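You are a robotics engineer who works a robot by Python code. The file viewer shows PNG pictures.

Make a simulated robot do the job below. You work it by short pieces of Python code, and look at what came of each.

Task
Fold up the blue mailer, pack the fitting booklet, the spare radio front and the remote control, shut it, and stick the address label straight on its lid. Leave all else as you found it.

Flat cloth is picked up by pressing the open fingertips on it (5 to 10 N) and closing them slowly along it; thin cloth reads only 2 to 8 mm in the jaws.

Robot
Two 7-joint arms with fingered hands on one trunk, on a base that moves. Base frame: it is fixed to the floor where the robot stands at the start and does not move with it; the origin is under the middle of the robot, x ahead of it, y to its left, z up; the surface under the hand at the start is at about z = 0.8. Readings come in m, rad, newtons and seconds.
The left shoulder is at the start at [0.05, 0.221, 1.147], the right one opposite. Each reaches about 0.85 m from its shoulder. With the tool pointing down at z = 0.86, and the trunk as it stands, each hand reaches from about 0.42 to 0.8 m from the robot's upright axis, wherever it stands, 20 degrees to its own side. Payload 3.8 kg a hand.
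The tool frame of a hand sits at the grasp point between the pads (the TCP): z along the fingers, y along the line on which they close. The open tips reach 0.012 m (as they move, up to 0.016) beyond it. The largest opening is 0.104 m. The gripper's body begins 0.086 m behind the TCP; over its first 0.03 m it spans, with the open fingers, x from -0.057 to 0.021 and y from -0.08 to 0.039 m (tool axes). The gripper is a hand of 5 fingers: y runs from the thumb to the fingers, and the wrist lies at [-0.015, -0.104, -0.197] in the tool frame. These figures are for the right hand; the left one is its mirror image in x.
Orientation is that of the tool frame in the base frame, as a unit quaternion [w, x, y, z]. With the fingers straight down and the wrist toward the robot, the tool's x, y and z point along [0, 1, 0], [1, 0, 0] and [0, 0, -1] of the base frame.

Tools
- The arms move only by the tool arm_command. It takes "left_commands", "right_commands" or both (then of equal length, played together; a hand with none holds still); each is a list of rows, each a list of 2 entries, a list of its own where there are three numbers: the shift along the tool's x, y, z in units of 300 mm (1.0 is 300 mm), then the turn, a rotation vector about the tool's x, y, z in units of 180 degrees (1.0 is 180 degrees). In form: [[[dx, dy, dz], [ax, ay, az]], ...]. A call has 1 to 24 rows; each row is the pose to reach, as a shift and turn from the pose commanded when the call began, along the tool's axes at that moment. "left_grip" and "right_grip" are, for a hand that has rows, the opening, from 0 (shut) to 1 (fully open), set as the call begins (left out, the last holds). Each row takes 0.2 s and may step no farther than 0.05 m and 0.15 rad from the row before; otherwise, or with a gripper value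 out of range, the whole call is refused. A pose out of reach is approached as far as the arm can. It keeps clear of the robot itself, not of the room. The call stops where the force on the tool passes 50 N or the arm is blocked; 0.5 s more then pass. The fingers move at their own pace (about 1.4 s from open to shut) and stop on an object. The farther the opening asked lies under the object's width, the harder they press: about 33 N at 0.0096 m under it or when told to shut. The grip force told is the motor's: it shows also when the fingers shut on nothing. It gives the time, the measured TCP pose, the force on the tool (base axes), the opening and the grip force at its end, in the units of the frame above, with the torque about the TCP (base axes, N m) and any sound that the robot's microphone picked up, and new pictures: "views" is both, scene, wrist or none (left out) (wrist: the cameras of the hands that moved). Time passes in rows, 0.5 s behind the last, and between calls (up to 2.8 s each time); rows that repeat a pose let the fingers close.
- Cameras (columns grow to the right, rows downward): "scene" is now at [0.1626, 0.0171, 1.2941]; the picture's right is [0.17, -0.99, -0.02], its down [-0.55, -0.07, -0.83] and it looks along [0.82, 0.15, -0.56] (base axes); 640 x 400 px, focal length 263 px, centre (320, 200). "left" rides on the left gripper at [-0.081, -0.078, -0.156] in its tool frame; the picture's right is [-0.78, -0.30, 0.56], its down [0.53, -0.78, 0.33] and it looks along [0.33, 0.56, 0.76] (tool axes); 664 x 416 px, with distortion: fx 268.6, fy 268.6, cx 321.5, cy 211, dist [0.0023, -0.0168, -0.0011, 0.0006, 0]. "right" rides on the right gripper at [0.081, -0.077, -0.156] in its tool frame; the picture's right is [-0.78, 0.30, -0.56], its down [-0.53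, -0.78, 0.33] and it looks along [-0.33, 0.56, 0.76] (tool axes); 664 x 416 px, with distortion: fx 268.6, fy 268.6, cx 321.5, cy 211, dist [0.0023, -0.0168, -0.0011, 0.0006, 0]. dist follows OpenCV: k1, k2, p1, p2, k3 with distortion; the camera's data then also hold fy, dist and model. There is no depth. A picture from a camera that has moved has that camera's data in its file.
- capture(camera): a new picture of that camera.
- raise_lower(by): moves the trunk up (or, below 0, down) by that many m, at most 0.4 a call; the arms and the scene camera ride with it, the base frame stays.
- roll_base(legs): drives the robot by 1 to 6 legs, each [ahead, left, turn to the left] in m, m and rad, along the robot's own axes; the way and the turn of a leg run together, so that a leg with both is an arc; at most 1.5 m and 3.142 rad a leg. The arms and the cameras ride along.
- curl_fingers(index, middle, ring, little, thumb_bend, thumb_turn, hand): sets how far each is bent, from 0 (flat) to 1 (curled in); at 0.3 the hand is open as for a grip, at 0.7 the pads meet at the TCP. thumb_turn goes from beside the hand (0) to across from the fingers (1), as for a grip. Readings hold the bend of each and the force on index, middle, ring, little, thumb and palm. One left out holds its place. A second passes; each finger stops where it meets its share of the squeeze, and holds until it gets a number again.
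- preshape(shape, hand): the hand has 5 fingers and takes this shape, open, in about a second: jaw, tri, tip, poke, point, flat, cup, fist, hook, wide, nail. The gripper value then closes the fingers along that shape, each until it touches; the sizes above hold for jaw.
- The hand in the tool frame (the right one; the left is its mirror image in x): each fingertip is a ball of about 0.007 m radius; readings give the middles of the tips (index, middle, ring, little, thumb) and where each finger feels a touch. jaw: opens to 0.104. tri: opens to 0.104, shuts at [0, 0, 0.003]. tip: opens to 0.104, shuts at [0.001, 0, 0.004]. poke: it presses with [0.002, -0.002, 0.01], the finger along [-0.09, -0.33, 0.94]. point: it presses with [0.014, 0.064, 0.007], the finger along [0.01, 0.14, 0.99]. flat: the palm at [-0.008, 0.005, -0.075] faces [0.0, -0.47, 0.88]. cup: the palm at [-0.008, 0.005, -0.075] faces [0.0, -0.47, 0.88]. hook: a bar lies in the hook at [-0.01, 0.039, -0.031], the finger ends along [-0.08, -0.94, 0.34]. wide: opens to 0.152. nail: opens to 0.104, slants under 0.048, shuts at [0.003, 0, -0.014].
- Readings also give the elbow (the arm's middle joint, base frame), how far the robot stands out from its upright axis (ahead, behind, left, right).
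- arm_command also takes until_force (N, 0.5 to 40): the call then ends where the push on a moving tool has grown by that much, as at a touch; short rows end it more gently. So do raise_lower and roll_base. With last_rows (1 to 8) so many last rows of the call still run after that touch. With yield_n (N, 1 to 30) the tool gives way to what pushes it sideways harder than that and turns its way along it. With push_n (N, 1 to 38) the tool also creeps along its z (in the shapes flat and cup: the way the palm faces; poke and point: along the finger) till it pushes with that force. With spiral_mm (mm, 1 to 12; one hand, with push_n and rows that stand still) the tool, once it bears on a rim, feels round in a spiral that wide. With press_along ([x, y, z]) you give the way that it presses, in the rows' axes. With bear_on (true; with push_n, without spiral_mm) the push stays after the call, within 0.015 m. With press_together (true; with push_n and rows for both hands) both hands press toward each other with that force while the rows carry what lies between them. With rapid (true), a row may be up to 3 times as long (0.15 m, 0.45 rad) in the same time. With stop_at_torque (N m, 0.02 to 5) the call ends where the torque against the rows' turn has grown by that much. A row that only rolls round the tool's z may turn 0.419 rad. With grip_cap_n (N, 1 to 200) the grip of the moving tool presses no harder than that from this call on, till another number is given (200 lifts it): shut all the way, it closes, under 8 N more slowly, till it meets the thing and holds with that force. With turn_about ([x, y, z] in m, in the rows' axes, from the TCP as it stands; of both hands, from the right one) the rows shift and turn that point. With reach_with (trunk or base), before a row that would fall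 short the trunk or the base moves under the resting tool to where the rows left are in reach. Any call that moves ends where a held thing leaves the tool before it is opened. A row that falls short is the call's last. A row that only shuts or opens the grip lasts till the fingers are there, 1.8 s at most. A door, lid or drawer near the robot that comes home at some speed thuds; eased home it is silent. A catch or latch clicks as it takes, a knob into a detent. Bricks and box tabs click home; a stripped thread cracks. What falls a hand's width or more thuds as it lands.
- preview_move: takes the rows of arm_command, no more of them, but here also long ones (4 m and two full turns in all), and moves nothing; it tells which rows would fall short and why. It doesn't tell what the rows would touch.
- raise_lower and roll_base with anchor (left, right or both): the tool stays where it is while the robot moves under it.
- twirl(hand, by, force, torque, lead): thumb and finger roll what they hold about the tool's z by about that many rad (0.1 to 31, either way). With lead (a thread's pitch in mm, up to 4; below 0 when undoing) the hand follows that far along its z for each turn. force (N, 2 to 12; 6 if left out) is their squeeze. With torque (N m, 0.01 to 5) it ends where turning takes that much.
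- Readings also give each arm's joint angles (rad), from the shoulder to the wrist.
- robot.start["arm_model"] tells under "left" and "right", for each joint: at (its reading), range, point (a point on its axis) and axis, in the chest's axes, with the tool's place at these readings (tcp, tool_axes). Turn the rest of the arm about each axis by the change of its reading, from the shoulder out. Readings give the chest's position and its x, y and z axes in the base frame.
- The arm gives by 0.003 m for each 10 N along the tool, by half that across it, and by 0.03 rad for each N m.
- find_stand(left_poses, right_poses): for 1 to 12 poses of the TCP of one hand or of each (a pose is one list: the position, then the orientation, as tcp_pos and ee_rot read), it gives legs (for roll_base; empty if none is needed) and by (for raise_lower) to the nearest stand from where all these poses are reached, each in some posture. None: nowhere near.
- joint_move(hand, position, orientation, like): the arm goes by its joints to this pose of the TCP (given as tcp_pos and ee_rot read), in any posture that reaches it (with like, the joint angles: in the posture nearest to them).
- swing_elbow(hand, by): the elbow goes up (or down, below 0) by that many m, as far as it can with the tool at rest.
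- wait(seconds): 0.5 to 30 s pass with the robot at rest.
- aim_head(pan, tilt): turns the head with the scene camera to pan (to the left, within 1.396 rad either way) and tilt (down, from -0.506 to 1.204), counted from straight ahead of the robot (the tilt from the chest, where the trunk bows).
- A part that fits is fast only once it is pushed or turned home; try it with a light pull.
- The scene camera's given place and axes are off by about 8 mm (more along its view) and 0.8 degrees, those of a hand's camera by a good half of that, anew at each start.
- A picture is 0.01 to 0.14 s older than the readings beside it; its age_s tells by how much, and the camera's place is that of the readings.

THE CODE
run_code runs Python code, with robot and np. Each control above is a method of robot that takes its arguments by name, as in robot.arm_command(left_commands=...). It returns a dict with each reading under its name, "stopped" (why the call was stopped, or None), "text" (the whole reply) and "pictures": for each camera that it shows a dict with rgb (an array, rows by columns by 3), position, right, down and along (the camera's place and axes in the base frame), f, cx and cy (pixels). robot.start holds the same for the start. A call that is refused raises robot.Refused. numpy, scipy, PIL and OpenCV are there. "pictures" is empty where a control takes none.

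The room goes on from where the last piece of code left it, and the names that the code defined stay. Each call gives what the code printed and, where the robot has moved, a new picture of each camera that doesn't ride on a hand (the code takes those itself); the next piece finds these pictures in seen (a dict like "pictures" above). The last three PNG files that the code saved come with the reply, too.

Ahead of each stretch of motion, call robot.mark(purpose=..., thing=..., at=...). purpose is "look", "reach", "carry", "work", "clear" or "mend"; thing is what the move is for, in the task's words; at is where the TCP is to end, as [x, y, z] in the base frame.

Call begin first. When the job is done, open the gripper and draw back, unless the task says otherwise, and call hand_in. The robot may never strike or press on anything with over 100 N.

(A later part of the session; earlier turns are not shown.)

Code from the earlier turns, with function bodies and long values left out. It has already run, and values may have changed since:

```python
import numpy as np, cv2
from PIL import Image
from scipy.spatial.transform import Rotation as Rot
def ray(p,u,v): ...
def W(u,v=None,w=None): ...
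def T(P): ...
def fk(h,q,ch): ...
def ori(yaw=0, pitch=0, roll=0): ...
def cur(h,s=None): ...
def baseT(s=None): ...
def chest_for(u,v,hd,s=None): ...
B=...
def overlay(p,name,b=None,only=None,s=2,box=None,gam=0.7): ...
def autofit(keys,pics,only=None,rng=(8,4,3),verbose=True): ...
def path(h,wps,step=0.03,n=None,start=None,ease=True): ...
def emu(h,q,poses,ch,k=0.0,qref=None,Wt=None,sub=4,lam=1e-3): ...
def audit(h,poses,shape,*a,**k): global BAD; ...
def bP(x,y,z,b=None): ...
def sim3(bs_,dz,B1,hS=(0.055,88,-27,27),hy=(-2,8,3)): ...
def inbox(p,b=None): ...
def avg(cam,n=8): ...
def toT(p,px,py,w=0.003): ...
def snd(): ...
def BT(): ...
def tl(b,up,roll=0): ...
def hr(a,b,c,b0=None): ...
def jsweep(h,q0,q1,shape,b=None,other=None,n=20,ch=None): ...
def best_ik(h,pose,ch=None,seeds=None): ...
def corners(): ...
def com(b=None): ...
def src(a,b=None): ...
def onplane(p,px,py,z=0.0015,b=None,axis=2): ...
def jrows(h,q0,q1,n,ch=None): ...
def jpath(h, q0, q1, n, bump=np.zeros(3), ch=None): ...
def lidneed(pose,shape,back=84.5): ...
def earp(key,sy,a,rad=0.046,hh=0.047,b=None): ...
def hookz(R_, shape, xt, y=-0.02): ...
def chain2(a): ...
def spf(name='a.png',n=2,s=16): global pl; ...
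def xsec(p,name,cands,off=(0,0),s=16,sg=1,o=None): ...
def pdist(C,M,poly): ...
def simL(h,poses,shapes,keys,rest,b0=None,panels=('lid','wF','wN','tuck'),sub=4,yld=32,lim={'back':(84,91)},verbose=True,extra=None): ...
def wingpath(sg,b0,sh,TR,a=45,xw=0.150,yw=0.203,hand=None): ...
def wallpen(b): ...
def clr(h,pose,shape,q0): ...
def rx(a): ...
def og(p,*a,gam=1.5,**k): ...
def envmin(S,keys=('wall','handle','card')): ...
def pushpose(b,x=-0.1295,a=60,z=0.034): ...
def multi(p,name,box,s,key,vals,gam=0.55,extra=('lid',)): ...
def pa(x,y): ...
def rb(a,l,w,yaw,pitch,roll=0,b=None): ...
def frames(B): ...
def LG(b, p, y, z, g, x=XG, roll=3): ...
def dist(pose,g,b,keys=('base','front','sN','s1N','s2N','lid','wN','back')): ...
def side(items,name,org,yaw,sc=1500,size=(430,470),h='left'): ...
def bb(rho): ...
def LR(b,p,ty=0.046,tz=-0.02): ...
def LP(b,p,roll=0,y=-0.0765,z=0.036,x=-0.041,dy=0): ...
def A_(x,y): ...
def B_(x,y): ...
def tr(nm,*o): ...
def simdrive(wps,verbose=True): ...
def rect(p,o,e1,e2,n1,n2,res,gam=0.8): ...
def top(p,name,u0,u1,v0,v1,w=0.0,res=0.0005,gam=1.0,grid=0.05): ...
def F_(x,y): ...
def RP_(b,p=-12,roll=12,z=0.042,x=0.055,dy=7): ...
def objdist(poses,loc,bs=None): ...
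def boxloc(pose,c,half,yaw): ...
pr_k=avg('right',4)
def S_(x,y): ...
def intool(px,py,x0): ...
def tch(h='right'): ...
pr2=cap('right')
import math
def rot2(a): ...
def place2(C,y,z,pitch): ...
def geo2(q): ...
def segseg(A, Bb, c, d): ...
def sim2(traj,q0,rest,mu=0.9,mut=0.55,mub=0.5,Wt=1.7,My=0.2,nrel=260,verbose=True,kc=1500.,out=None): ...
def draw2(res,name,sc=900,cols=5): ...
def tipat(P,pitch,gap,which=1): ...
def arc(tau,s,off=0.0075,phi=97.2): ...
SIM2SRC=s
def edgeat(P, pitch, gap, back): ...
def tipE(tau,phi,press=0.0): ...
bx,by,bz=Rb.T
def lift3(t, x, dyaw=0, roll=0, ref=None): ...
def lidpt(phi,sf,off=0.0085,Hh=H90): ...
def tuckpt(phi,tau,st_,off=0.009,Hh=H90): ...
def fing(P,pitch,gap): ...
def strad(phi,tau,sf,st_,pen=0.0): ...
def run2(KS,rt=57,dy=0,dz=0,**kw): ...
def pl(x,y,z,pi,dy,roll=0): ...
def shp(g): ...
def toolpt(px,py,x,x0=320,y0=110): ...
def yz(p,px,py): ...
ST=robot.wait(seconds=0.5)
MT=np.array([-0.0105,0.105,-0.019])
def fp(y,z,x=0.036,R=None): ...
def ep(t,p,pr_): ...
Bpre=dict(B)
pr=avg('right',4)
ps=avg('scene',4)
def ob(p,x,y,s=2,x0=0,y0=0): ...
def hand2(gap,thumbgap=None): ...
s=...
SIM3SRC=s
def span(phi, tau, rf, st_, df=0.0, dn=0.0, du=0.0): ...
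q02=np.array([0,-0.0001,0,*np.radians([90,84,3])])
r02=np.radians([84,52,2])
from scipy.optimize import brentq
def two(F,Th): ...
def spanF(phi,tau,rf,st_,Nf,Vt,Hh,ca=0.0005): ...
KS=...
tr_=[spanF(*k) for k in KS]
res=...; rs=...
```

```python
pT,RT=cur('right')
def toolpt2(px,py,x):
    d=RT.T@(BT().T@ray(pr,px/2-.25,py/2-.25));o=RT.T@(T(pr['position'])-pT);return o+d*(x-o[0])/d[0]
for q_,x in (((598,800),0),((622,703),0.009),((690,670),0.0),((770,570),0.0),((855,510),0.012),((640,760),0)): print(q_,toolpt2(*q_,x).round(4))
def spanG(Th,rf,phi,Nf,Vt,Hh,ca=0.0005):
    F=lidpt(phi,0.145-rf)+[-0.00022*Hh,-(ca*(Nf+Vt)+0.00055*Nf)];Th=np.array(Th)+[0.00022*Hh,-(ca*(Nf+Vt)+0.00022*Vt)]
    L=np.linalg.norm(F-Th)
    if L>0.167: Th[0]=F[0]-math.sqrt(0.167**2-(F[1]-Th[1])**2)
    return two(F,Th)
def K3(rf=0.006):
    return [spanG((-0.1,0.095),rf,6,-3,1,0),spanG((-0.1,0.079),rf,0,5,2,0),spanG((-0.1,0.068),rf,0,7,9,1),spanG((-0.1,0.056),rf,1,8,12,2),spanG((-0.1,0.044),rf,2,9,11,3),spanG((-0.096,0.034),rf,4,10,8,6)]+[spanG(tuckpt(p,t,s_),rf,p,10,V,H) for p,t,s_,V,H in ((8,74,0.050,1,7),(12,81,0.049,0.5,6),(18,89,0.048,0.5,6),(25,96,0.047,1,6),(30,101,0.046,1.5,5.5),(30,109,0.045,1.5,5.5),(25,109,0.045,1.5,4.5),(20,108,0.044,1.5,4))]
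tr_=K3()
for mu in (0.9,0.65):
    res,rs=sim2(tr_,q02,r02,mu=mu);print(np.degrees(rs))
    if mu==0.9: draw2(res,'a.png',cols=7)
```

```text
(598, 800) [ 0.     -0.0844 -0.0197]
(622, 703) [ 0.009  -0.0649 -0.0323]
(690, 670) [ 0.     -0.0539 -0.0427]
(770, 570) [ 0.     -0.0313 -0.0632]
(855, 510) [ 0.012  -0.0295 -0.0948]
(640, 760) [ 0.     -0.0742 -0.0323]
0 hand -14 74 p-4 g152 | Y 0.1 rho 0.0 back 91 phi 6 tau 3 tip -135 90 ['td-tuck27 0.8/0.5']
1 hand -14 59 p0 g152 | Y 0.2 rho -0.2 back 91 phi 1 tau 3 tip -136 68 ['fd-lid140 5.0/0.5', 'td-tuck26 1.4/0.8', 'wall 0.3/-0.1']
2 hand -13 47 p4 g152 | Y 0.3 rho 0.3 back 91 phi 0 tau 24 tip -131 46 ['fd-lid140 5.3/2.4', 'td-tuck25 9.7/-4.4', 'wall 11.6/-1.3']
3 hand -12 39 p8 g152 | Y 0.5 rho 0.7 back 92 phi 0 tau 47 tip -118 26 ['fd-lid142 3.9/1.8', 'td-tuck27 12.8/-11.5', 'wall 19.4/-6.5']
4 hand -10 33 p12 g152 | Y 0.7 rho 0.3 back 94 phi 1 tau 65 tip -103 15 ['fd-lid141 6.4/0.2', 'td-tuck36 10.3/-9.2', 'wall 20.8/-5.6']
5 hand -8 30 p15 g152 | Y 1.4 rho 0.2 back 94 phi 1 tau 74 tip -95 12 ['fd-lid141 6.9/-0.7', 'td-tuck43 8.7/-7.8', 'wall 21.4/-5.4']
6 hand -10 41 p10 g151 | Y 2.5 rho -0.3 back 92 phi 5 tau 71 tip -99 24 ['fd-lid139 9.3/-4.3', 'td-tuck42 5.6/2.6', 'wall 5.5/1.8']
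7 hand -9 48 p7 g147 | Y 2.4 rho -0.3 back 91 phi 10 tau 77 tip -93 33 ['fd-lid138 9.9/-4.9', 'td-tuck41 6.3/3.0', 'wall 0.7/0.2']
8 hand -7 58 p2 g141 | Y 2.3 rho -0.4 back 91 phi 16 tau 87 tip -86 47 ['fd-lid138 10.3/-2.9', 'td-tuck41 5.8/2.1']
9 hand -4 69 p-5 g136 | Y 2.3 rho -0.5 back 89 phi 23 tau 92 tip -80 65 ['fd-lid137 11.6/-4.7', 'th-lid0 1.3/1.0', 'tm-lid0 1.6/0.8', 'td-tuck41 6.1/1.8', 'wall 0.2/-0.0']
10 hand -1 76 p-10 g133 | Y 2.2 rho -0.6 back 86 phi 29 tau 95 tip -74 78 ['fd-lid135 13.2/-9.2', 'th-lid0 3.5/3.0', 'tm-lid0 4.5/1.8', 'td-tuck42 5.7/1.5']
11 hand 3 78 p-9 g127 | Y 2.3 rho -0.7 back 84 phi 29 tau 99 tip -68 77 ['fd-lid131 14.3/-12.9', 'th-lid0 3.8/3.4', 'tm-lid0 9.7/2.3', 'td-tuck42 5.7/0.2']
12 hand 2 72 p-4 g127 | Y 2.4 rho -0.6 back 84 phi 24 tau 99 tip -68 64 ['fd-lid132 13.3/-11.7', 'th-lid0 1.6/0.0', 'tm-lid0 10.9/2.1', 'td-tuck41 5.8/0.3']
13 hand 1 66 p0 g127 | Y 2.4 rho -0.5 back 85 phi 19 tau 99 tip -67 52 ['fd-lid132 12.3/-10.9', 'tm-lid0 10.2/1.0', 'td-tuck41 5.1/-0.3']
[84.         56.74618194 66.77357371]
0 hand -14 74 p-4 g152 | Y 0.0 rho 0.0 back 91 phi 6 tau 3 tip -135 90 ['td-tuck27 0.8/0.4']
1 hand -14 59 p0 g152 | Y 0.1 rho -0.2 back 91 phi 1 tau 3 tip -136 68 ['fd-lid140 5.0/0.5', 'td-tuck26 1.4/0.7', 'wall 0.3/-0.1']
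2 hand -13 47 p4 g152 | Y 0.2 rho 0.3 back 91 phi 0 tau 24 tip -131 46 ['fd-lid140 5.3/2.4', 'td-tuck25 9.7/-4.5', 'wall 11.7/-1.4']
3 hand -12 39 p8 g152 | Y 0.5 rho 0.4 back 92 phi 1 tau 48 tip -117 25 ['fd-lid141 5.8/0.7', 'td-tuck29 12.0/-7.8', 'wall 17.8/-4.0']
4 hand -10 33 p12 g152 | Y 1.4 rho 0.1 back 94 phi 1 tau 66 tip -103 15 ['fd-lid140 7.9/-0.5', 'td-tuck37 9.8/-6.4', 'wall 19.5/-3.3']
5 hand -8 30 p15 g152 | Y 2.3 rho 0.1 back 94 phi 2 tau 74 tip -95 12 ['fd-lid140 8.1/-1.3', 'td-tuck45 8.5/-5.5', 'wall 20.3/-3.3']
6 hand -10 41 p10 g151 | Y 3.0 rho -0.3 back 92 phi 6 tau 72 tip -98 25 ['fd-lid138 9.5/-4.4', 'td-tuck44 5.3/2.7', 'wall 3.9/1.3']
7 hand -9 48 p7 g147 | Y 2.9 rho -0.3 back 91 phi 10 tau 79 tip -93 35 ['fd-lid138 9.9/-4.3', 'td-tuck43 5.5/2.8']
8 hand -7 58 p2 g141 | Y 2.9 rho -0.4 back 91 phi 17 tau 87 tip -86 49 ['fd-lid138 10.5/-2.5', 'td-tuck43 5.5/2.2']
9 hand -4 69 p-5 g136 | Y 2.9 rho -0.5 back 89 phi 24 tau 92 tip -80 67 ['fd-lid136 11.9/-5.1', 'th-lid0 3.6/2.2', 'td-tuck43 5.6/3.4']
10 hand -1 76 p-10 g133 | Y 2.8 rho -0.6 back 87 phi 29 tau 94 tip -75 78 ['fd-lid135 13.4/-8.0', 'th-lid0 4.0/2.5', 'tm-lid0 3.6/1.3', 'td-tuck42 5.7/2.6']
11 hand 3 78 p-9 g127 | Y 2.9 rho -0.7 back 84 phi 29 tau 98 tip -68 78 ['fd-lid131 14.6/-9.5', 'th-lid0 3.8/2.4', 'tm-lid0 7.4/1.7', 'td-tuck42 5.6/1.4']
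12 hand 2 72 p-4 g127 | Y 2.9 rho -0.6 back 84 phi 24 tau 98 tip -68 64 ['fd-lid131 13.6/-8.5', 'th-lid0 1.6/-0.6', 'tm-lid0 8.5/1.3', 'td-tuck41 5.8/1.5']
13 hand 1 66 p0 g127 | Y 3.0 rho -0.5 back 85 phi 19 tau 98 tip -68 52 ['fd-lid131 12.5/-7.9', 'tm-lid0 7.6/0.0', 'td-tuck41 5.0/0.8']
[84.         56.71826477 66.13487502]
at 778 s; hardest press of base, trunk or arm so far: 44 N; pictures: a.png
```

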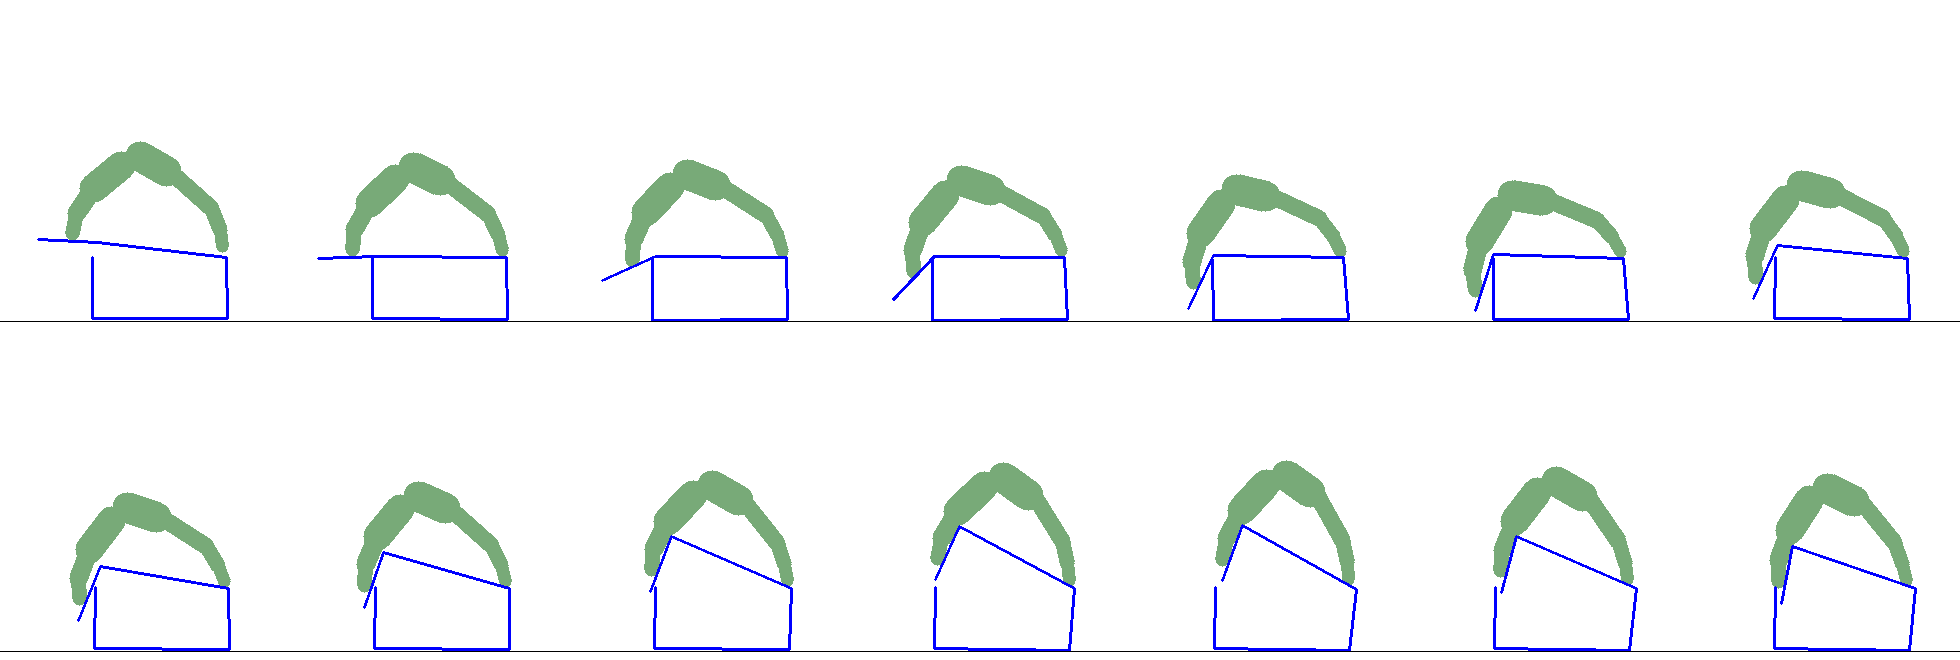

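```python
def crop(p,box=(270,215,470,416),s=4.5,gam=0.6):
    im=p['rgb'][box[1]:box[3],box[0]:box[2]].astype(float)/255;im=cv2.resize(im,None,fx=s,fy=s,interpolation=cv2.INTER_CUBIC);return (np.clip(im,0,1)**gam*255).astype(np.uint8)
Image.fromarray(np.hstack([crop(pr2),crop(pr_k)])).save('a.png')
Image.fromarray(crop(pr)).save('b.png')
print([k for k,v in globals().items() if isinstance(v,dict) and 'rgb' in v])
```

```text
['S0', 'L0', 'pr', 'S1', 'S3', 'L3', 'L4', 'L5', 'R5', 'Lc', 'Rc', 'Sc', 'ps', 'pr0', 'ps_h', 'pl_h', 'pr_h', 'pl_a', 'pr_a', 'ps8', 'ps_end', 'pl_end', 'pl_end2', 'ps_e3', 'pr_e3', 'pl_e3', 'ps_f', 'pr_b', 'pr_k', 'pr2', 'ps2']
at 778 s; hardest press of base, trunk or arm so far: 44 N; pictures: a.png, b.png
```

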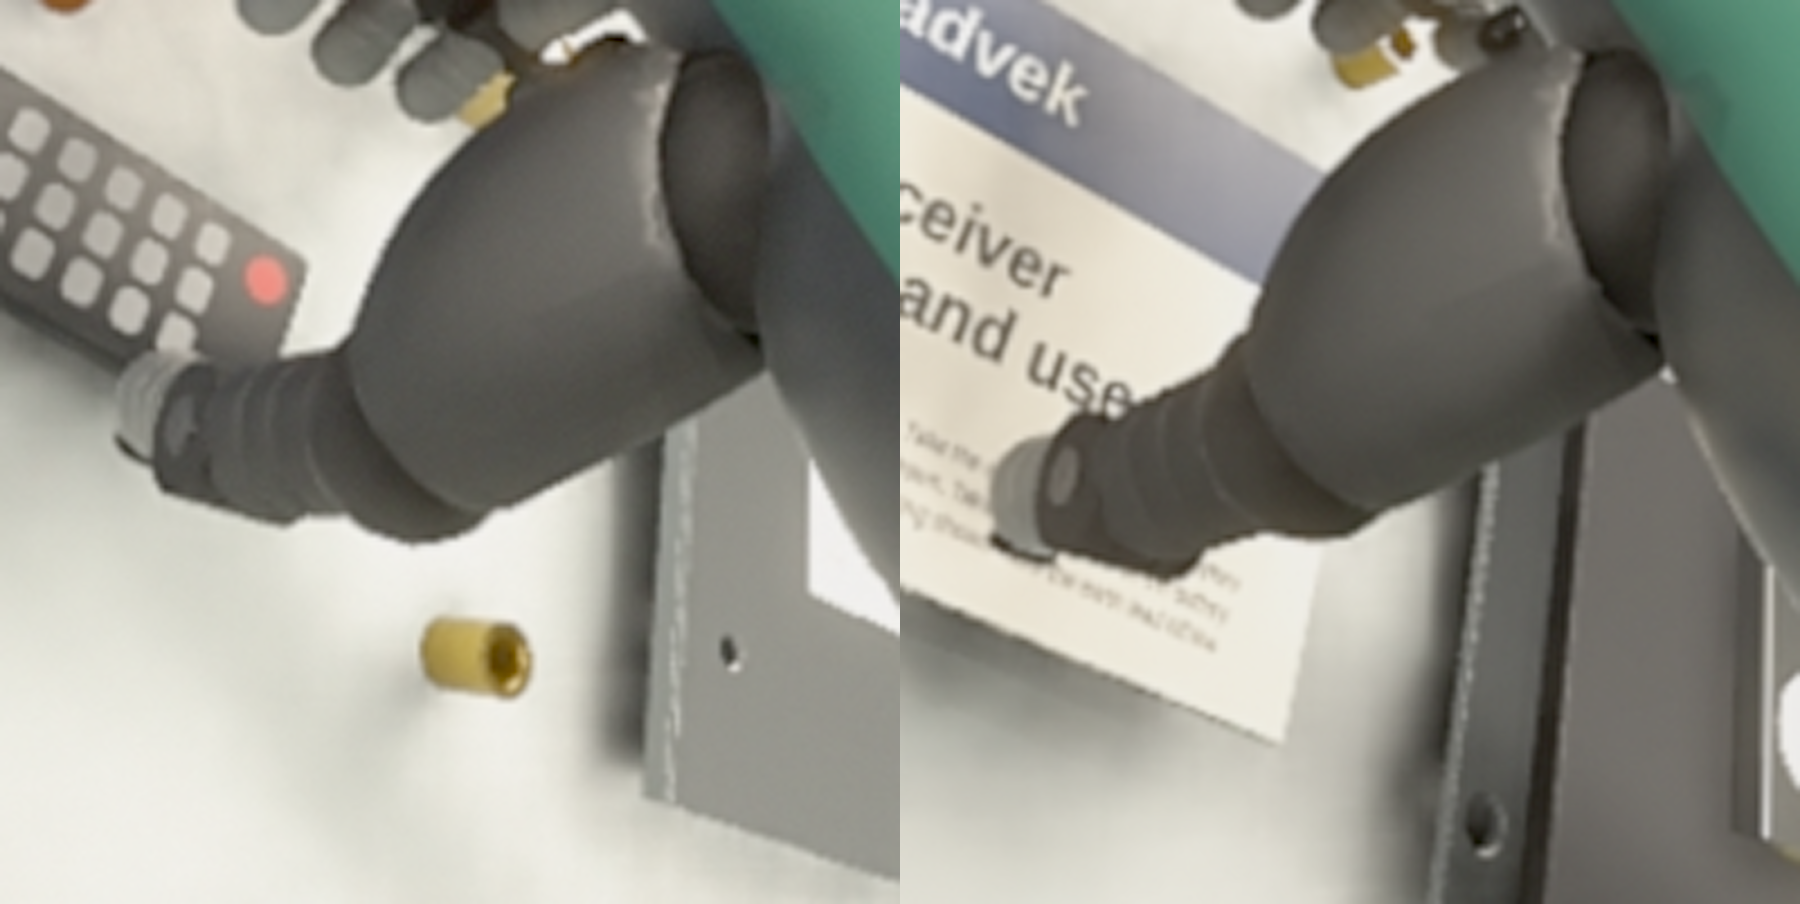

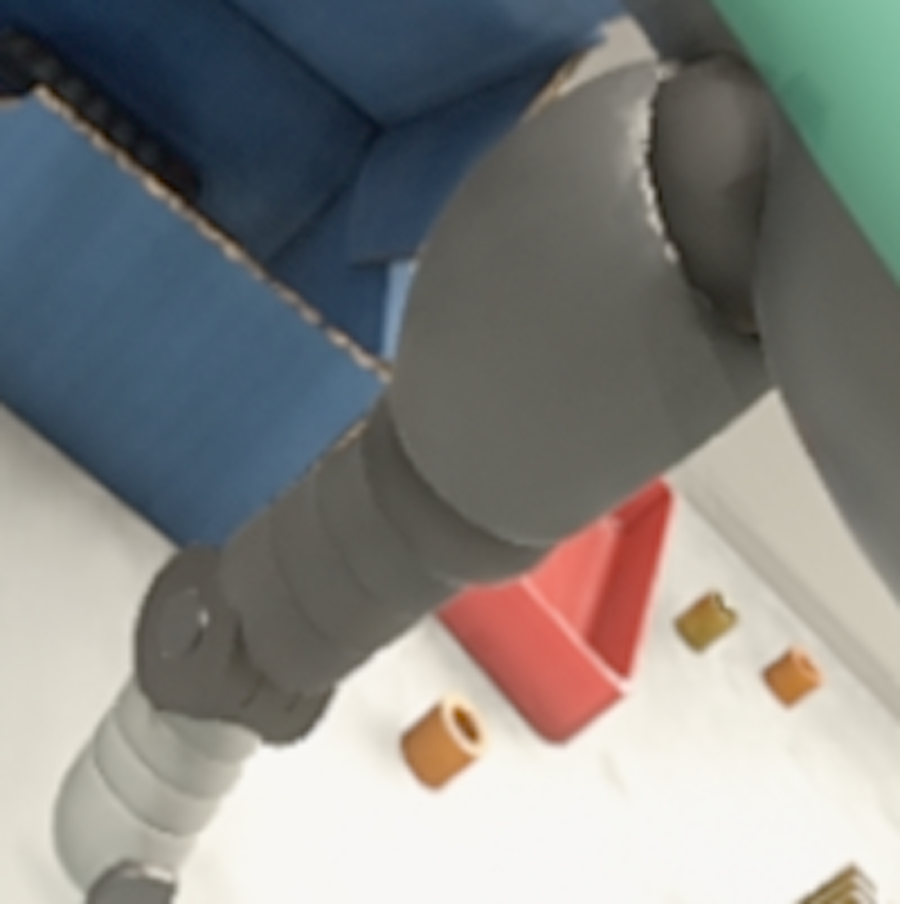

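```python
def tp3(px,py,x): return toolpt2(2*(270+(px+.5)/4.5-.5)+.5,2*(215+(py+.5)/4.5-.5)+.5,x)
for nm,pts in (('56',[(165,405),(180,415),(232,440),(420,455),(735,200)]),('85',[(143,495),(163,475),(215,500),(420,440),(735,200)]),('152',[(122,835),(182,622),(240,645),(465,490),(735,200)])):
    print(nm,[tp3(*q_,x).round(4).tolist() for q_,x in zip(pts,(0,0.009,0,0,0))])
```

```text
56 [[0.0, -0.0363, 0.0039], [0.009, -0.0428, -0.0178], [0.0, -0.0421, -0.0164], [0.0, -0.0452, -0.0527], [0.0, -0.0233, -0.0879]]
85 [[0.0, -0.0489, 0.0017], [0.009, -0.0501, -0.0185], [0.0, -0.0496, -0.0166], [0.0, -0.0436, -0.0522], [0.0, -0.0233, -0.0879]]
152 [[0.0, -0.0849, -0.018], [0.009, -0.0656, -0.0322], [0.0, -0.0651, -0.0301], [0.0, -0.0488, -0.0602], [0.0, -0.0233, -0.0879]]
at 778 s; hardest press of base, trunk or arm so far: 44 N; pictures: none, as the robot has not moved
```

```python
print(baseT()); print([l for l in ST['text'].split('\n') if l.startswith(('chest','trunk','head','stands','robot','base'))])
```

```text
[  0.42736185  -0.65242239 116.37800725]
['trunk travel left (down, up): [-0.289, 0.167]', 'robot x, y, heading: [0.7254, -0.781, 1.491]', 'stands out: [0.72, 0.392, 0.547, 0.434]', 'chest position: [0.7236, -0.7885, 1.2186]', 'chest axes: [[0.0795, 0.994, -0.075], [-0.9968, 0.0797, 0.0], [0.006, 0.0748, 0.9972]]', 'head pan, tilt: [-0.122, 0.85]']
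at 778 s; hardest press of base, trunk or arm so far: 44 N; pictures: none, as the robot has not moved
```

```python
THY=[-0.084,-0.060,-0.049,-0.036,-0.025]
THP=np.array([[[-0.023,-0.088],[-0.049,-0.060],[-0.065,-0.031],[-0.084,-0.017]],[[-0.023,-0.088],[-0.043,-0.053],[-0.055,-0.019],[-0.060,0.002]],[[-0.023,-0.088],[-0.044,-0.052],[-0.050,-0.018],[-0.049,0.002]],[[-0.023,-0.088],[-0.045,-0.053],[-0.0425,-0.017],[-0.036,0.003]],[[-0.023,-0.088],[-0.046,-0.053],[-0.037,-0.016],[-0.025,0.003]]])
def thumb2(ty):
    i=min(max(np.searchsorted(THY,ty)-1,0),3);f=(ty-THY[i])/(THY[i+1]-THY[i]);return THP[i]*(1-f)+THP[i+1]*f
FT=np.array([0.1055,-0.0195]);FM=np.array([0.024,-0.088])
def hand3(ty):
    t=thumb2(ty);a=FM+(FT-FM)*0.55;b_=FM+(FT-FM)*0.82
    return [(FM,a,0.009,'fp'),(a,b_,0.008,'fm'),(b_,FT,0.007,'fd'),(t[0],t[0]+(t[1]-t[0])*0.8,0.015,'th'),(t[1],t[2],0.0095,'tm'),(t[2],t[3],0.008,'td'),(np.array([0.015,-0.092]),np.array([-0.015,-0.107]),0.017,'palm')]
s=SIM3SRC.replace("def sim2(","def sim3(").replace("out=None):","cap_=9.,ty=-0.068):")
s=s.replace("C=hand2(gap);Hn=place2(C,y,z,pi);","C=hand3(ty);Hn=np.array([y,z,pi]);").replace("Hl=H0 if it==0 else Hh;","Hl=place2(C,*H0) if it==0 else Hh;Fth=0. if it==0 else Fth;")
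s=s.replace("Hh=H0+(Hn-H0)*min(1,(s_+1)/(nrel*0.75));","ty+=(min(gap-ty,1e-4) if Fth<cap_ else 0) if gap>ty else max(gap-ty,-1e-4);Fth=0.;C=hand3(ty);Hh=place2(C,*(H0+(Hn-H0)*min(1,(s_+1)/(nrel*0.75))));")
s=s.replace("Fh+=ff;","Fh+=ff;Fth+=-(ff[0]*math.cos(math.radians(pi))+ff[1]*math.sin(math.radians(pi)))*(C[i][3][0]=='t');").replace("pi,gap*1e3)","pi,ty*1e3)")
exec(s)
def rock(pi,dz,yF=0.063,dy=0): 
    a=math.radians(pi);P=np.array([yF+dy,0.0785-dz]);return tuple(P-FT[0]*np.array([math.cos(a),math.sin(a)])-FT[1]*np.array([math.sin(a),-math.cos(a)]))+(pi,)
def K4(yF=0.063,tf=-0.030):
    return [rock(p,dz,yF)+(ty,) for p,dz,ty in ((-12,-0.004,-0.068),(-5,0.007,-0.068),(-1,0.012,-0.068),(3,0.015,-0.068),(7,0.017,-0.068),(10,0.018,-0.068),(10,0.018,tf),(5,0.016,tf),(0,0.014,tf),(-6,0.013,tf),(-12,0.012,tf),(-18,0.011,tf),(-23,0.010,tf),(-17,0.011,tf),(-10,0.012,tf))]
for mu in (0.9,0.65):
    res,rs=sim3(K4(),q02,r02,mu=mu);print(np.degrees(rs))
    if mu==0.9: draw2(res,'a.png',cols=5)
```

```text
0 hand -44 85 p-12 g-68 | Y 0.0 rho 0.0 back 91 phi 8 tau 3 tip -134 97 ['td-tuck41 0.7/0.2']
1 hand -44 61 p-5 g-68 | Y 0.3 rho -0.2 back 91 phi 1 tau 7 tip -135 64 ['fd-lid133 5.6/1.2', 'td-tuck39 2.0/0.5', 'wall 1.5/0.2']
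2 hand -43 49 p-1 g-68 | Y 0.3 rho 0.1 back 91 phi 1 tau 25 tip -130 45 ['fd-lid135 6.6/4.8', 'td-tuck38 6.3/-5.5', 'wall 9.6/-0.5']
3 hand -41 39 p3 g-68 | Y 0.6 rho 0.2 back 92 phi 1 tau 42 tip -121 30 ['fd-lid134 7.8/4.6', 'td-tuck42 7.9/-7.1', 'wall 14.6/-1.7']
4 hand -39 29 p7 g-68 | Y 1.4 rho 0.0 back 93 phi 2 tau 57 tip -110 21 ['fd-lid134 9.7/3.8', 'td-tuck50 7.3/-6.5', 'wall 17.3/-1.8']
5 hand -38 23 p10 g-68 | Y 2.6 rho -0.0 back 93 phi 2 tau 65 tip -104 16 ['fd-lid134 10.6/2.8', 'td-tuck56 6.7/-6.0', 'wall 18.6/-2.2']
6 hand -38 23 p10 g-38 | Y 14.4 rho -0.2 back 96 phi 1 tau 88 tip -79 7 ['fd-lid127 19.7/-11.4', 'td-tuck48 13.6/-5.1', 'wall 20.8/7.3']
7 hand -40 34 p5 g-30 | Y 20.6 rho -0.4 back 96 phi 1 tau 90 tip -78 7 ['fd-lid123 15.3/-8.3', 'td-tuck35 7.8/4.3', 'wall 19.0/1.6']
8 hand -42 45 p0 g-30 | Y 20.6 rho -0.7 back 96 phi 2 tau 84 tip -85 8 ['fd-lid123 14.9/-8.9', 'td-tuck25 7.2/6.5', 'wall 16.3/5.4']
9 hand -44 57 p-6 g-30 | Y 20.4 rho -0.3 back 93 phi 7 tau 80 tip -91 25 ['fd-lid122 15.3/-10.7', 'td-tuck25 8.4/5.0', 'wall 5.7/1.9']
10 hand -44 69 p-12 g-30 | Y 19.1 rho -0.4 back 92 phi 13 tau 82 tip -91 42 ['fd-lid122 17.2/-8.1', 'td-tuck26 6.7/4.4']
11 hand -43 82 p-18 g-30 | Y 18.5 rho -0.5 back 92 phi 19 tau 83 tip -93 58 ['fd-lid122 19.3/-6.1', 'td-tuck26 6.5/4.9']
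12 hand -42 92 p-23 g-30 | Y 18.1 rho -0.5 back 92 phi 24 tau 83 tip -93 71 ['fd-lid123 20.8/-4.4', 'td-tuck25 6.1/5.1']
13 hand -44 80 p-17 g-30 | Y 17.2 rho -0.4 back 92 phi 17 tau 83 tip -92 53 ['fd-lid123 17.7/-4.8', 'td-tuck23 5.7/3.6']
14 hand -44 66 p-10 g-30 | Y 16.6 rho -0.3 back 92 phi 10 tau 82 tip -90 33 ['fd-lid123 14.3/-6.4', 'td-tuck22 6.6/1.6', 'wall 2.1/-0.7']
[84.         56.76323712 60.82116188]
0 hand -44 85 p-12 g-68 | Y 0.0 rho 0.0 back 91 phi 8 tau 3 tip -134 97 ['td-tuck41 0.7/0.1']
1 hand -44 61 p-5 g-68 | Y 0.3 rho -0.2 back 91 phi 1 tau 7 tip -136 64 ['fd-lid133 5.5/1.3', 'td-tuck39 2.0/0.2', 'wall 1.5/0.2']
2 hand -43 49 p-1 g-68 | Y 0.3 rho 0.1 back 91 phi 1 tau 26 tip -130 45 ['fd-lid134 7.1/3.8', 'td-tuck39 6.3/-4.0', 'wall 9.2/-0.1']
3 hand -41 39 p3 g-68 | Y 0.6 rho 0.1 back 92 phi 1 tau 43 tip -121 30 ['fd-lid134 8.7/3.5', 'td-tuck43 7.7/-5.0', 'wall 13.8/-0.6']
4 hand -39 29 p7 g-68 | Y 1.8 rho -0.1 back 93 phi 2 tau 57 tip -110 21 ['fd-lid134 10.6/2.6', 'td-tuck50 7.1/-4.6', 'wall 16.3/-0.7']
5 hand -38 23 p10 g-68 | Y 2.9 rho -0.1 back 93 phi 2 tau 65 tip -103 17 ['fd-lid134 11.5/2.0', 'td-tuck57 6.5/-4.2', 'wall 17.8/-1.0']
6 hand -38 23 p10 g-36 | Y 17.7 rho -0.3 back 96 phi 2 tau 91 tip -79 8 ['fd-lid124 17.0/-8.2', 'td-tuck49 8.5/0.5', 'wall 20.3/-0.3']
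7 hand -40 34 p5 g-30 | Y 22.6 rho -0.4 back 96 phi 2 tau 87 tip -82 8 ['fd-lid121 15.2/-6.3', 'td-tuck37 6.2/4.0', 'wall 18.2/2.1']
8 hand -42 45 p0 g-30 | Y 22.4 rho -0.4 back 96 phi 2 tau 79 tip -91 10 ['fd-lid120 13.3/-6.8', 'td-tuck26 5.9/3.8', 'wall 14.5/4.0']
9 hand -44 57 p-6 g-30 | Y 22.2 rho -0.2 back 94 phi 3 tau 68 tip -102 19 ['fd-lid120 12.2/-6.3', 'td-tuck18 3.5/2.2', 'wall 5.8/2.0']
10 hand -44 69 p-12 g-30 | Y 21.1 rho -0.2 back 93 phi 3 tau 63 tip -106 22 ['fd-lid122 11.4/-2.9', 'wall 2.4/0.8']
11 hand -43 82 p-18 g-30 | Y 20.8 rho -0.2 back 93 phi 4 tau 63 tip -106 22 ['fd-lid122 11.3/-2.8', 'wall 2.3/0.7']
12 hand -42 92 p-23 g-30 | Y 20.5 rho -0.2 back 93 phi 4 tau 63 tip -106 22 ['fd-lid122 11.0/-2.8', 'wall 2.2/0.7']
13 hand -44 80 p-17 g-30 | Y 19.9 rho -0.2 back 93 phi 4 tau 63 tip -106 23 ['fd-lid122 11.4/-2.3', 'wall 1.6/0.4']
14 hand -44 66 p-10 g-30 | Y 19.5 rho -0.2 back 92 phi 4 tau 63 tip -106 23 ['fd-lid122 11.5/-2.0', 'wall 1.4/0.3']
[84.         56.74413155 60.62301652]
at 778 s; hardest press of base, trunk or arm so far: 44 N; pictures: a.png
```

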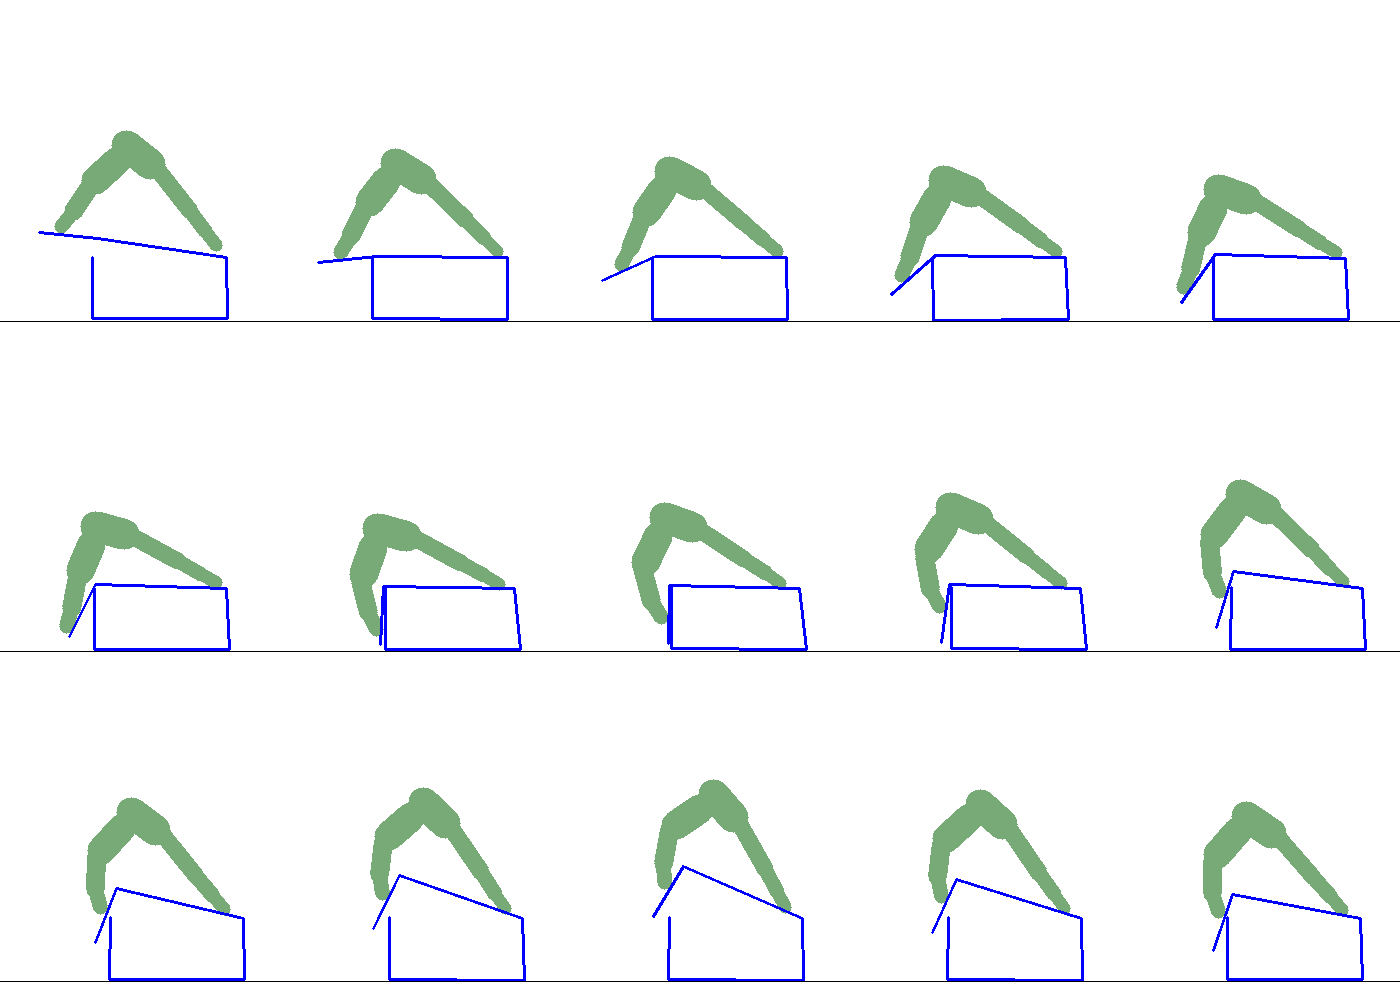

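```python
s=s.replace("min(gap-ty,1e-4)","min(gap-ty,3e-5)").replace("F[3]+=-15*(max(0,q[3]-math.radians(90.5))","F[3]+=-30*(max(0,q[3]-math.radians(91.5))");exec(s)
def K5(yF=0.069,t0=-0.062,tf=-0.028):
    return [rock(p,dz,yF)+(ty,) for p,dz,ty in ((-12,-0.004,t0),(-5,0.007,t0),(-1,0.013,t0),(3,0.017,t0),(7,0.018,t0),(9,0.018,t0),(5,0.015,t0),(1,0.014,t0),(-3,0.013,t0),(-3,0.013,tf),(-8,0.013,tf),(-13,0.012,tf),(-18,0.011,tf),(-23,0.011,tf),(-23,0.011,tf),(-17,0.011,tf),(-10,0.012,tf))]
for mu in (0.9,0.7):
    res,rs=sim3(K5(),q02,r02,mu=mu,ty=-0.062,cap_=8);print(np.degrees(rs))
    if mu==0.9: draw2(res,'a.png',cols=6)
```

```text
0 hand -38 85 p-12 g-62 | Y 0.1 rho 0.0 back 92 phi 7 tau 3 tip -136 91 ['td-tuck29 0.7/0.6']
1 hand -38 61 p-5 g-62 | Y 0.5 rho 0.1 back 92 phi 0 tau 16 tip -135 54 ['fd-lid140 3.6/1.4', 'td-tuck26 5.8/-1.2', 'wall 5.9/0.1']
2 hand -37 48 p-1 g-62 | Y 0.7 rho 0.6 back 92 phi -0 tau 37 tip -125 33 ['fd-lid142 3.7/3.3', 'td-tuck26 12.2/-10.0', 'wall 18.1/-3.7']
3 hand -35 37 p3 g-62 | Y 0.9 rho 0.3 back 93 phi 1 tau 60 tip -107 17 ['fd-lid142 8.0/0.8', 'td-tuck34 10.7/-9.6', 'wall 22.9/-3.8']
4 hand -33 28 p7 g-62 | Y 1.3 rho 0.0 back 94 phi 1 tau 73 tip -95 11 ['fd-lid141 10.0/0.3', 'td-tuck44 8.9/-8.0', 'wall 26.3/-3.8']
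5 hand -32 25 p9 g-62 | Y 2.0 rho 0.0 back 94 phi 1 tau 77 tip -91 10 ['fd-lid141 10.0/-0.6', 'tm-tuck27 1.6/-1.4', 'td-tuck48 7.3/-6.6', 'wall 27.6/-4.8']
6 hand -34 35 p5 g-62 | Y 3.1 rho -0.6 back 93 phi 4 tau 74 tip -96 17 ['fd-lid140 13.5/-3.2', 'td-tuck47 6.5/3.4', 'wall 15.3/5.3']
7 hand -36 43 p1 g-62 | Y 2.7 rho -0.5 back 92 phi 8 tau 75 tip -96 30 ['fd-lid140 12.7/-3.0', 'td-tuck48 4.7/2.7']
8 hand -37 52 p-3 g-62 | Y 2.6 rho -0.5 back 92 phi 13 tau 75 tip -98 42 ['fd-lid140 12.5/-2.3', 'td-tuck48 4.5/2.8']
9 hand -37 52 p-3 g-53 | Y 2.7 rho -0.5 back 92 phi 13 tau 86 tip -88 40 ['fd-lid139 13.4/-3.9', 'td-tuck47 7.6/3.0', 'wall 3.3/0.9']
10 hand -38 61 p-8 g-48 | Y 2.7 rho -0.6 back 92 phi 19 tau 91 tip -84 53 ['fd-lid139 14.3/-2.9', 'td-tuck47 7.8/2.8', 'wall 2.5/0.8']
11 hand -38 71 p-13 g-44 | Y 2.6 rho -0.6 back 92 phi 24 tau 96 tip -80 66 ['fd-lid138 14.3/-2.3', 'td-tuck47 7.9/2.4', 'wall 2.1/0.7']
12 hand -37 82 p-18 g-33 | Y 2.4 rho -0.5 back 92 phi 30 tau 111 tip -63 76 ['fd-lid139 13.2/0.3', 'td-tuck46 5.3/0.6']
13 hand -36 91 p-23 g-28 | Y 2.3 rho -0.5 back 92 phi 34 tau 117 tip -55 86 ['fd-lid139 13.8/1.6', 'td-tuck46 5.0/0.4']
14 hand -36 91 p-23 g-28 | Y 2.3 rho -0.5 back 92 phi 34 tau 117 tip -55 86 ['fd-lid139 13.8/1.6', 'td-tuck46 5.0/0.4']
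15 hand -38 80 p-17 g-28 | Y 2.3 rho -0.5 back 92 phi 28 tau 117 tip -56 73 ['fd-lid139 12.7/0.0', 'td-tuck45 5.3/-0.6']
16 hand -38 66 p-10 g-28 | Y 2.4 rho -0.5 back 92 phi 21 tau 118 tip -55 56 ['fd-lid139 12.6/-1.2', 'td-tuck44 5.4/-1.2']
[84.         55.94902398 85.82293765]
0 hand -38 85 p-12 g-62 | Y 0.0 rho 0.0 back 92 phi 7 tau 3 tip -136 91 ['td-tuck29 0.7/0.4']
1 hand -38 61 p-5 g-62 | Y 0.3 rho 0.1 back 92 phi 0 tau 16 tip -135 54 ['fd-lid140 3.6/1.5', 'td-tuck26 5.8/-1.3', 'wall 6.0/0.1']
2 hand -37 48 p-1 g-62 | Y 0.5 rho 0.6 back 92 phi 0 tau 38 tip -124 32 ['fd-lid142 4.3/2.1', 'td-tuck26 12.1/-8.5', 'wall 17.4/-3.1']
3 hand -35 37 p3 g-62 | Y 0.8 rho 0.1 back 93 phi 1 tau 61 tip -107 17 ['fd-lid141 9.3/0.6', 'td-tuck35 10.4/-7.3', 'wall 22.2/-2.0']
4 hand -33 28 p7 g-62 | Y 2.1 rho -0.1 back 94 phi 1 tau 73 tip -95 12 ['fd-lid141 11.0/-0.3', 'td-tuck45 8.7/-6.1', 'wall 25.4/-2.2']
5 hand -32 25 p9 g-62 | Y 2.6 rho -0.1 back 94 phi 1 tau 77 tip -91 10 ['fd-lid141 11.0/-0.9', 'tm-tuck28 1.0/-0.7', 'td-tuck50 7.5/-5.2', 'wall 26.8/-2.9']
6 hand -34 35 p5 g-62 | Y 3.5 rho -0.6 back 93 phi 4 tau 74 tip -95 18 ['fd-lid140 13.6/-3.3', 'td-tuck48 6.4/3.5', 'wall 13.9/4.8']
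7 hand -36 43 p1 g-62 | Y 3.1 rho -0.5 back 92 phi 9 tau 75 tip -96 31 ['fd-lid139 12.8/-2.9', 'td-tuck49 4.6/2.7']
8 hand -37 52 p-3 g-62 | Y 3.0 rho -0.5 back 92 phi 13 tau 75 tip -98 43 ['fd-lid139 12.5/-1.9', 'td-tuck49 4.1/2.6']
9 hand -37 52 p-3 g-52 | Y 3.1 rho -0.5 back 92 phi 14 tau 86 tip -87 40 ['fd-lid139 13.6/-3.8', 'td-tuck47 7.6/3.0', 'wall 3.4/0.9']
10 hand -38 61 p-8 g-48 | Y 3.1 rho -0.6 back 92 phi 19 tau 92 tip -83 54 ['fd-lid138 14.5/-2.8', 'td-tuck48 7.8/2.8', 'wall 2.6/0.8']
11 hand -38 71 p-13 g-44 | Y 3.1 rho -0.6 back 92 phi 25 tau 96 tip -79 67 ['fd-lid138 14.5/-2.1', 'td-tuck48 7.9/2.5', 'wall 2.2/0.7']
12 hand -37 82 p-18 g-33 | Y 2.8 rho -0.5 back 92 phi 30 tau 111 tip -63 77 ['fd-lid138 13.4/0.5', 'td-tuck47 5.2/0.7']
13 hand -36 91 p-23 g-28 | Y 2.7 rho -0.6 back 92 phi 35 tau 117 tip -56 87 ['fd-lid138 14.1/1.9', 'td-tuck47 4.9/0.6']
14 hand -36 91 p-23 g-28 | Y 2.7 rho -0.6 back 92 phi 35 tau 117 tip -56 87 ['fd-lid138 14.1/1.9', 'td-tuck47 4.9/0.6']
15 hand -38 80 p-17 g-28 | Y 2.7 rho -0.5 back 92 phi 29 tau 117 tip -57 73 ['fd-lid138 12.9/0.3', 'td-tuck46 5.2/-0.5']
16 hand -38 66 p-10 g-28 | Y 2.9 rho -0.5 back 92 phi 21 tau 117 tip -55 56 ['fd-lid139 12.7/-1.0', 'td-tuck45 5.3/-1.0']
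[84.         55.94246613 85.24498189]
at 778 s; hardest press of base, trunk or arm so far: 44 N; pictures: a.png
```

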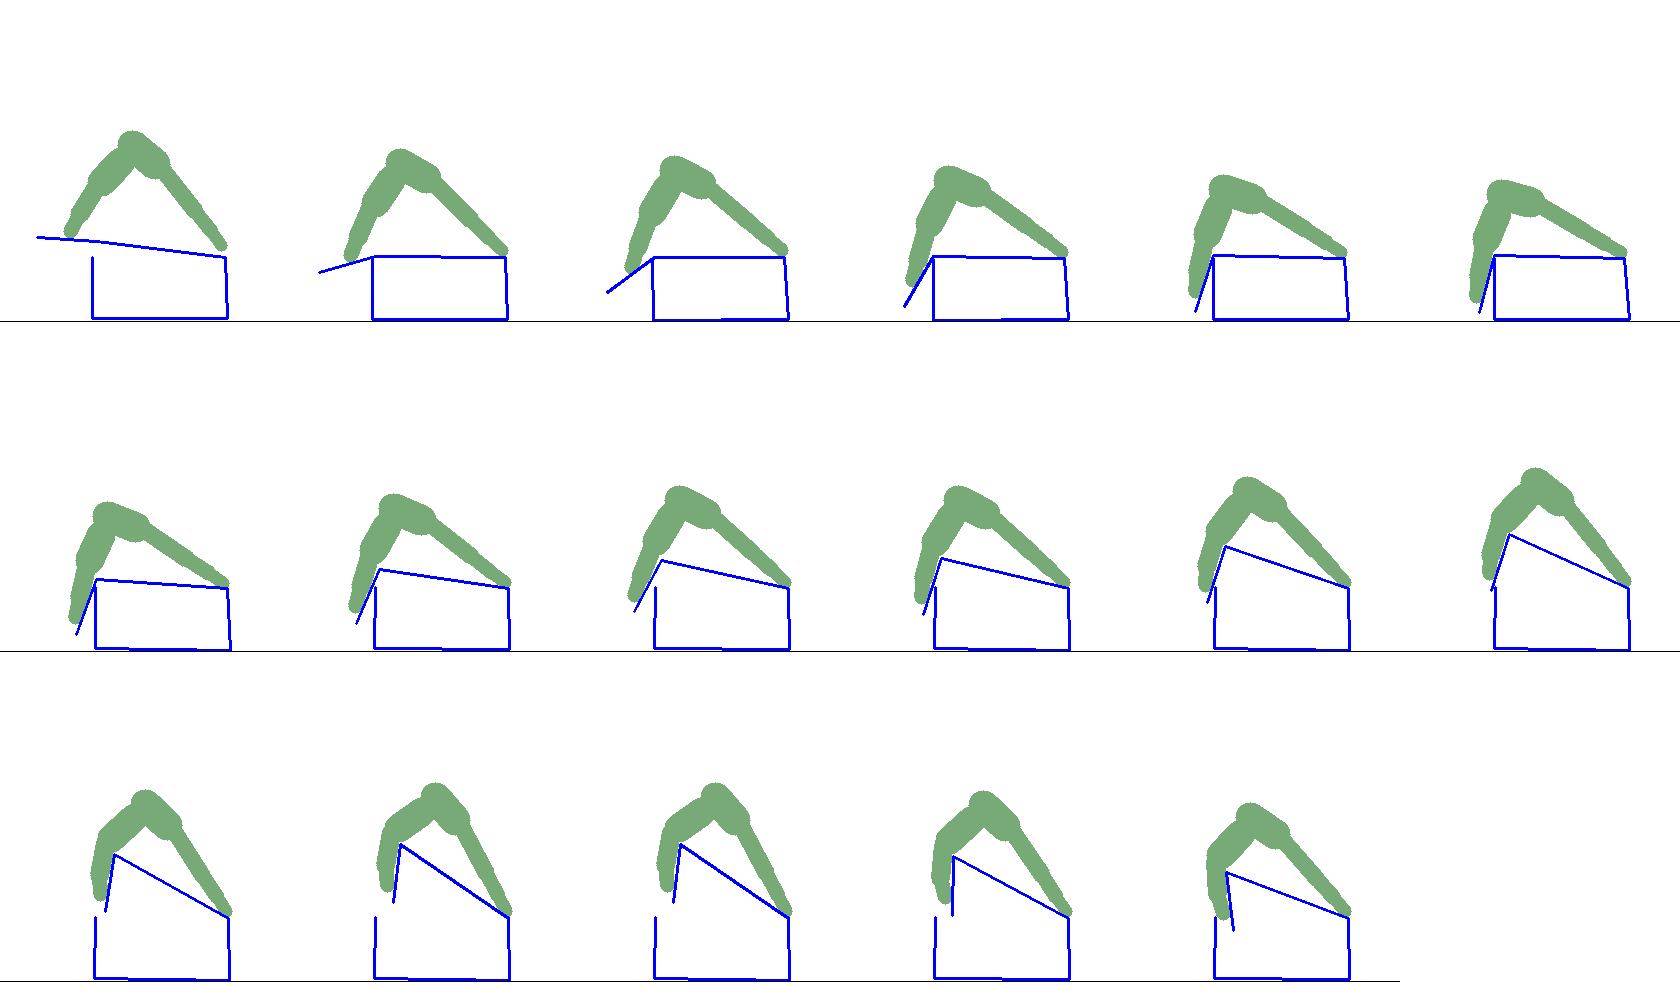

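```python
Rb=frames(B)['base'][:3,:3]; bx,by,bz=Rb.T
def rk(pi,dz,yF=0.069,x=0.015,dy=5,b=None):
    b=b or B;R=ori(b['yaw']+90+dy,pi,0);return (bP(x,yF,0.077-dz,b)-R@MT,R)
HS=np.array([[0.012,0.096,-0.0257],[-0.0105,0.1055,-0.0195],[-0.032,0.097,-0.0245],[-0.045,0.075,-0.035],[0,-0.064,-0.001]])
test=[rk(p,0.005) for p in (-25,-15,-5,3,10,0,-10,-20)]
def poseB(p): 
    q_=Rot.from_matrix(BT()@p[1]).as_quat();return [float(a) for a in W(p[0])]+[float(q_[3]),*map(float,q_[:3])]
print(robot.find_stand(right_poses=[poseB(p) for p in test[:5]])['text'])
print(robot.start['chest position'],robot.start['chest axes'],robot.start['trunk travel left (down, up)'])
for st_ in ((0.30,-0.615,103),(0.22,-0.60,98),(0.14,-0.585,93),(0.2,-0.585,93)):
    ch=chest_for(*st_);q0=np.array(ST['right_joint angles'])
    p,R,_,_=fk('right',q0,ch);P0=path('right',[test[0]],start=(T(p),BT().T@R));q=emu('right',q0,P0,ch)[-1]
    print(st_,end=' ');audit('right',test,HS,ch=ch,q0=q,bs=dict(B,lid=88),skip=('lid','tuck','back','front'));simdrive([st_])
```

```text
legs: [[0.15, 0.15, 0.0], [0.0, 0.0, 0.262]]
by: -0.1
[0.0111, 0.0009, 1.1523] [[0.99, 0.0, -0.141], [0.0, 1.0, 0.0], [0.141, 0.0, 0.99]] [-0.225, 0.231]
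(0.3, -0.615, 103) right err 1.199 {} min|j6| 2.01 limit j1 0.00 q [-1.15 -0.4  -2.57  0.03 -2.86 -2.01  3.  ]
{'shelf': (0.01, '', 14), 'top': (0.195, '', 14), 'rear v': (-1.024, '', 0), 'wall': (0.26, 'rf2tip', 14), 'handle': (0.549, 'lf2tip', 14), 'card': (0.031, 'rcam', 3), 'table': (0.076, 'rthumbtip', 0), 'box': (-0.0, 'rf3tip', 2), 'card2': (0.312, 'relbow', 0)}
(0.22, -0.6, 98) right err 1.173 {} min|j6| 0.20 limit j1 0.00 q [-1.15 -0.4  -2.57  0.03 -2.86 -2.01  3.  ]
{'shelf': (0.007, '', 14), 'top': (0.18, '', 14), 'rear v': (-1.024, '', 0), 'wall': (0.242, 'rf1tip', 14), 'handle': (0.495, 'lf2tip', 14), 'card': (0.023, 'rcam', 4), 'table': (0.076, 'rthumbtip', 0), 'box': (0.002, 'rf3tip', 1), 'card2': (0.312, 'relbow', 0)}
(0.14, -0.585, 93) right err 0.010 {} min|j6| 0.76 limit j2 0.30 q [ 1.31  0.01 -1.07  0.6   0.95 -1.26  0.11]
{'shelf': (0.006, '', 14), 'top': (0.165, '', 14), 'rear v': (-1.024, '', 0), 'wall': (0.228, 'rf1tip', 14), 'handle': (0.446, 'lf2tip', 14), 'card': (0.016, 'rcam', 4), 'table': (0.076, 'rthumbtip', 0), 'box': (-0.006, 'rpalm', 13), 'card2': (0.312, 'relbow', 0)}
(0.2, -0.585, 93) right err 1.067 {} min|j6| 0.71 limit j1 0.00 q [ 2.97 -0.4   1.7   0.03  2.86  0.71 -3.  ]
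{'shelf': (0.006, '', 14), 'top': (0.165, '', 14), 'rear v': (-1.024, '', 0), 'wall': (0.228, 'rf1tip', 14), 'handle': (0.48, 'lf2tip', 14), 'card': (0.028, 'rcam', 3), 'table': (0.076, 'rthumbtip', 0), 'box': (0.0, 'rf3tip', 1), 'card2': (0.312, 'relbow', 0)}
at 782 s; hardest press of base, trunk or arm so far: 44 N; pictures: scene
```

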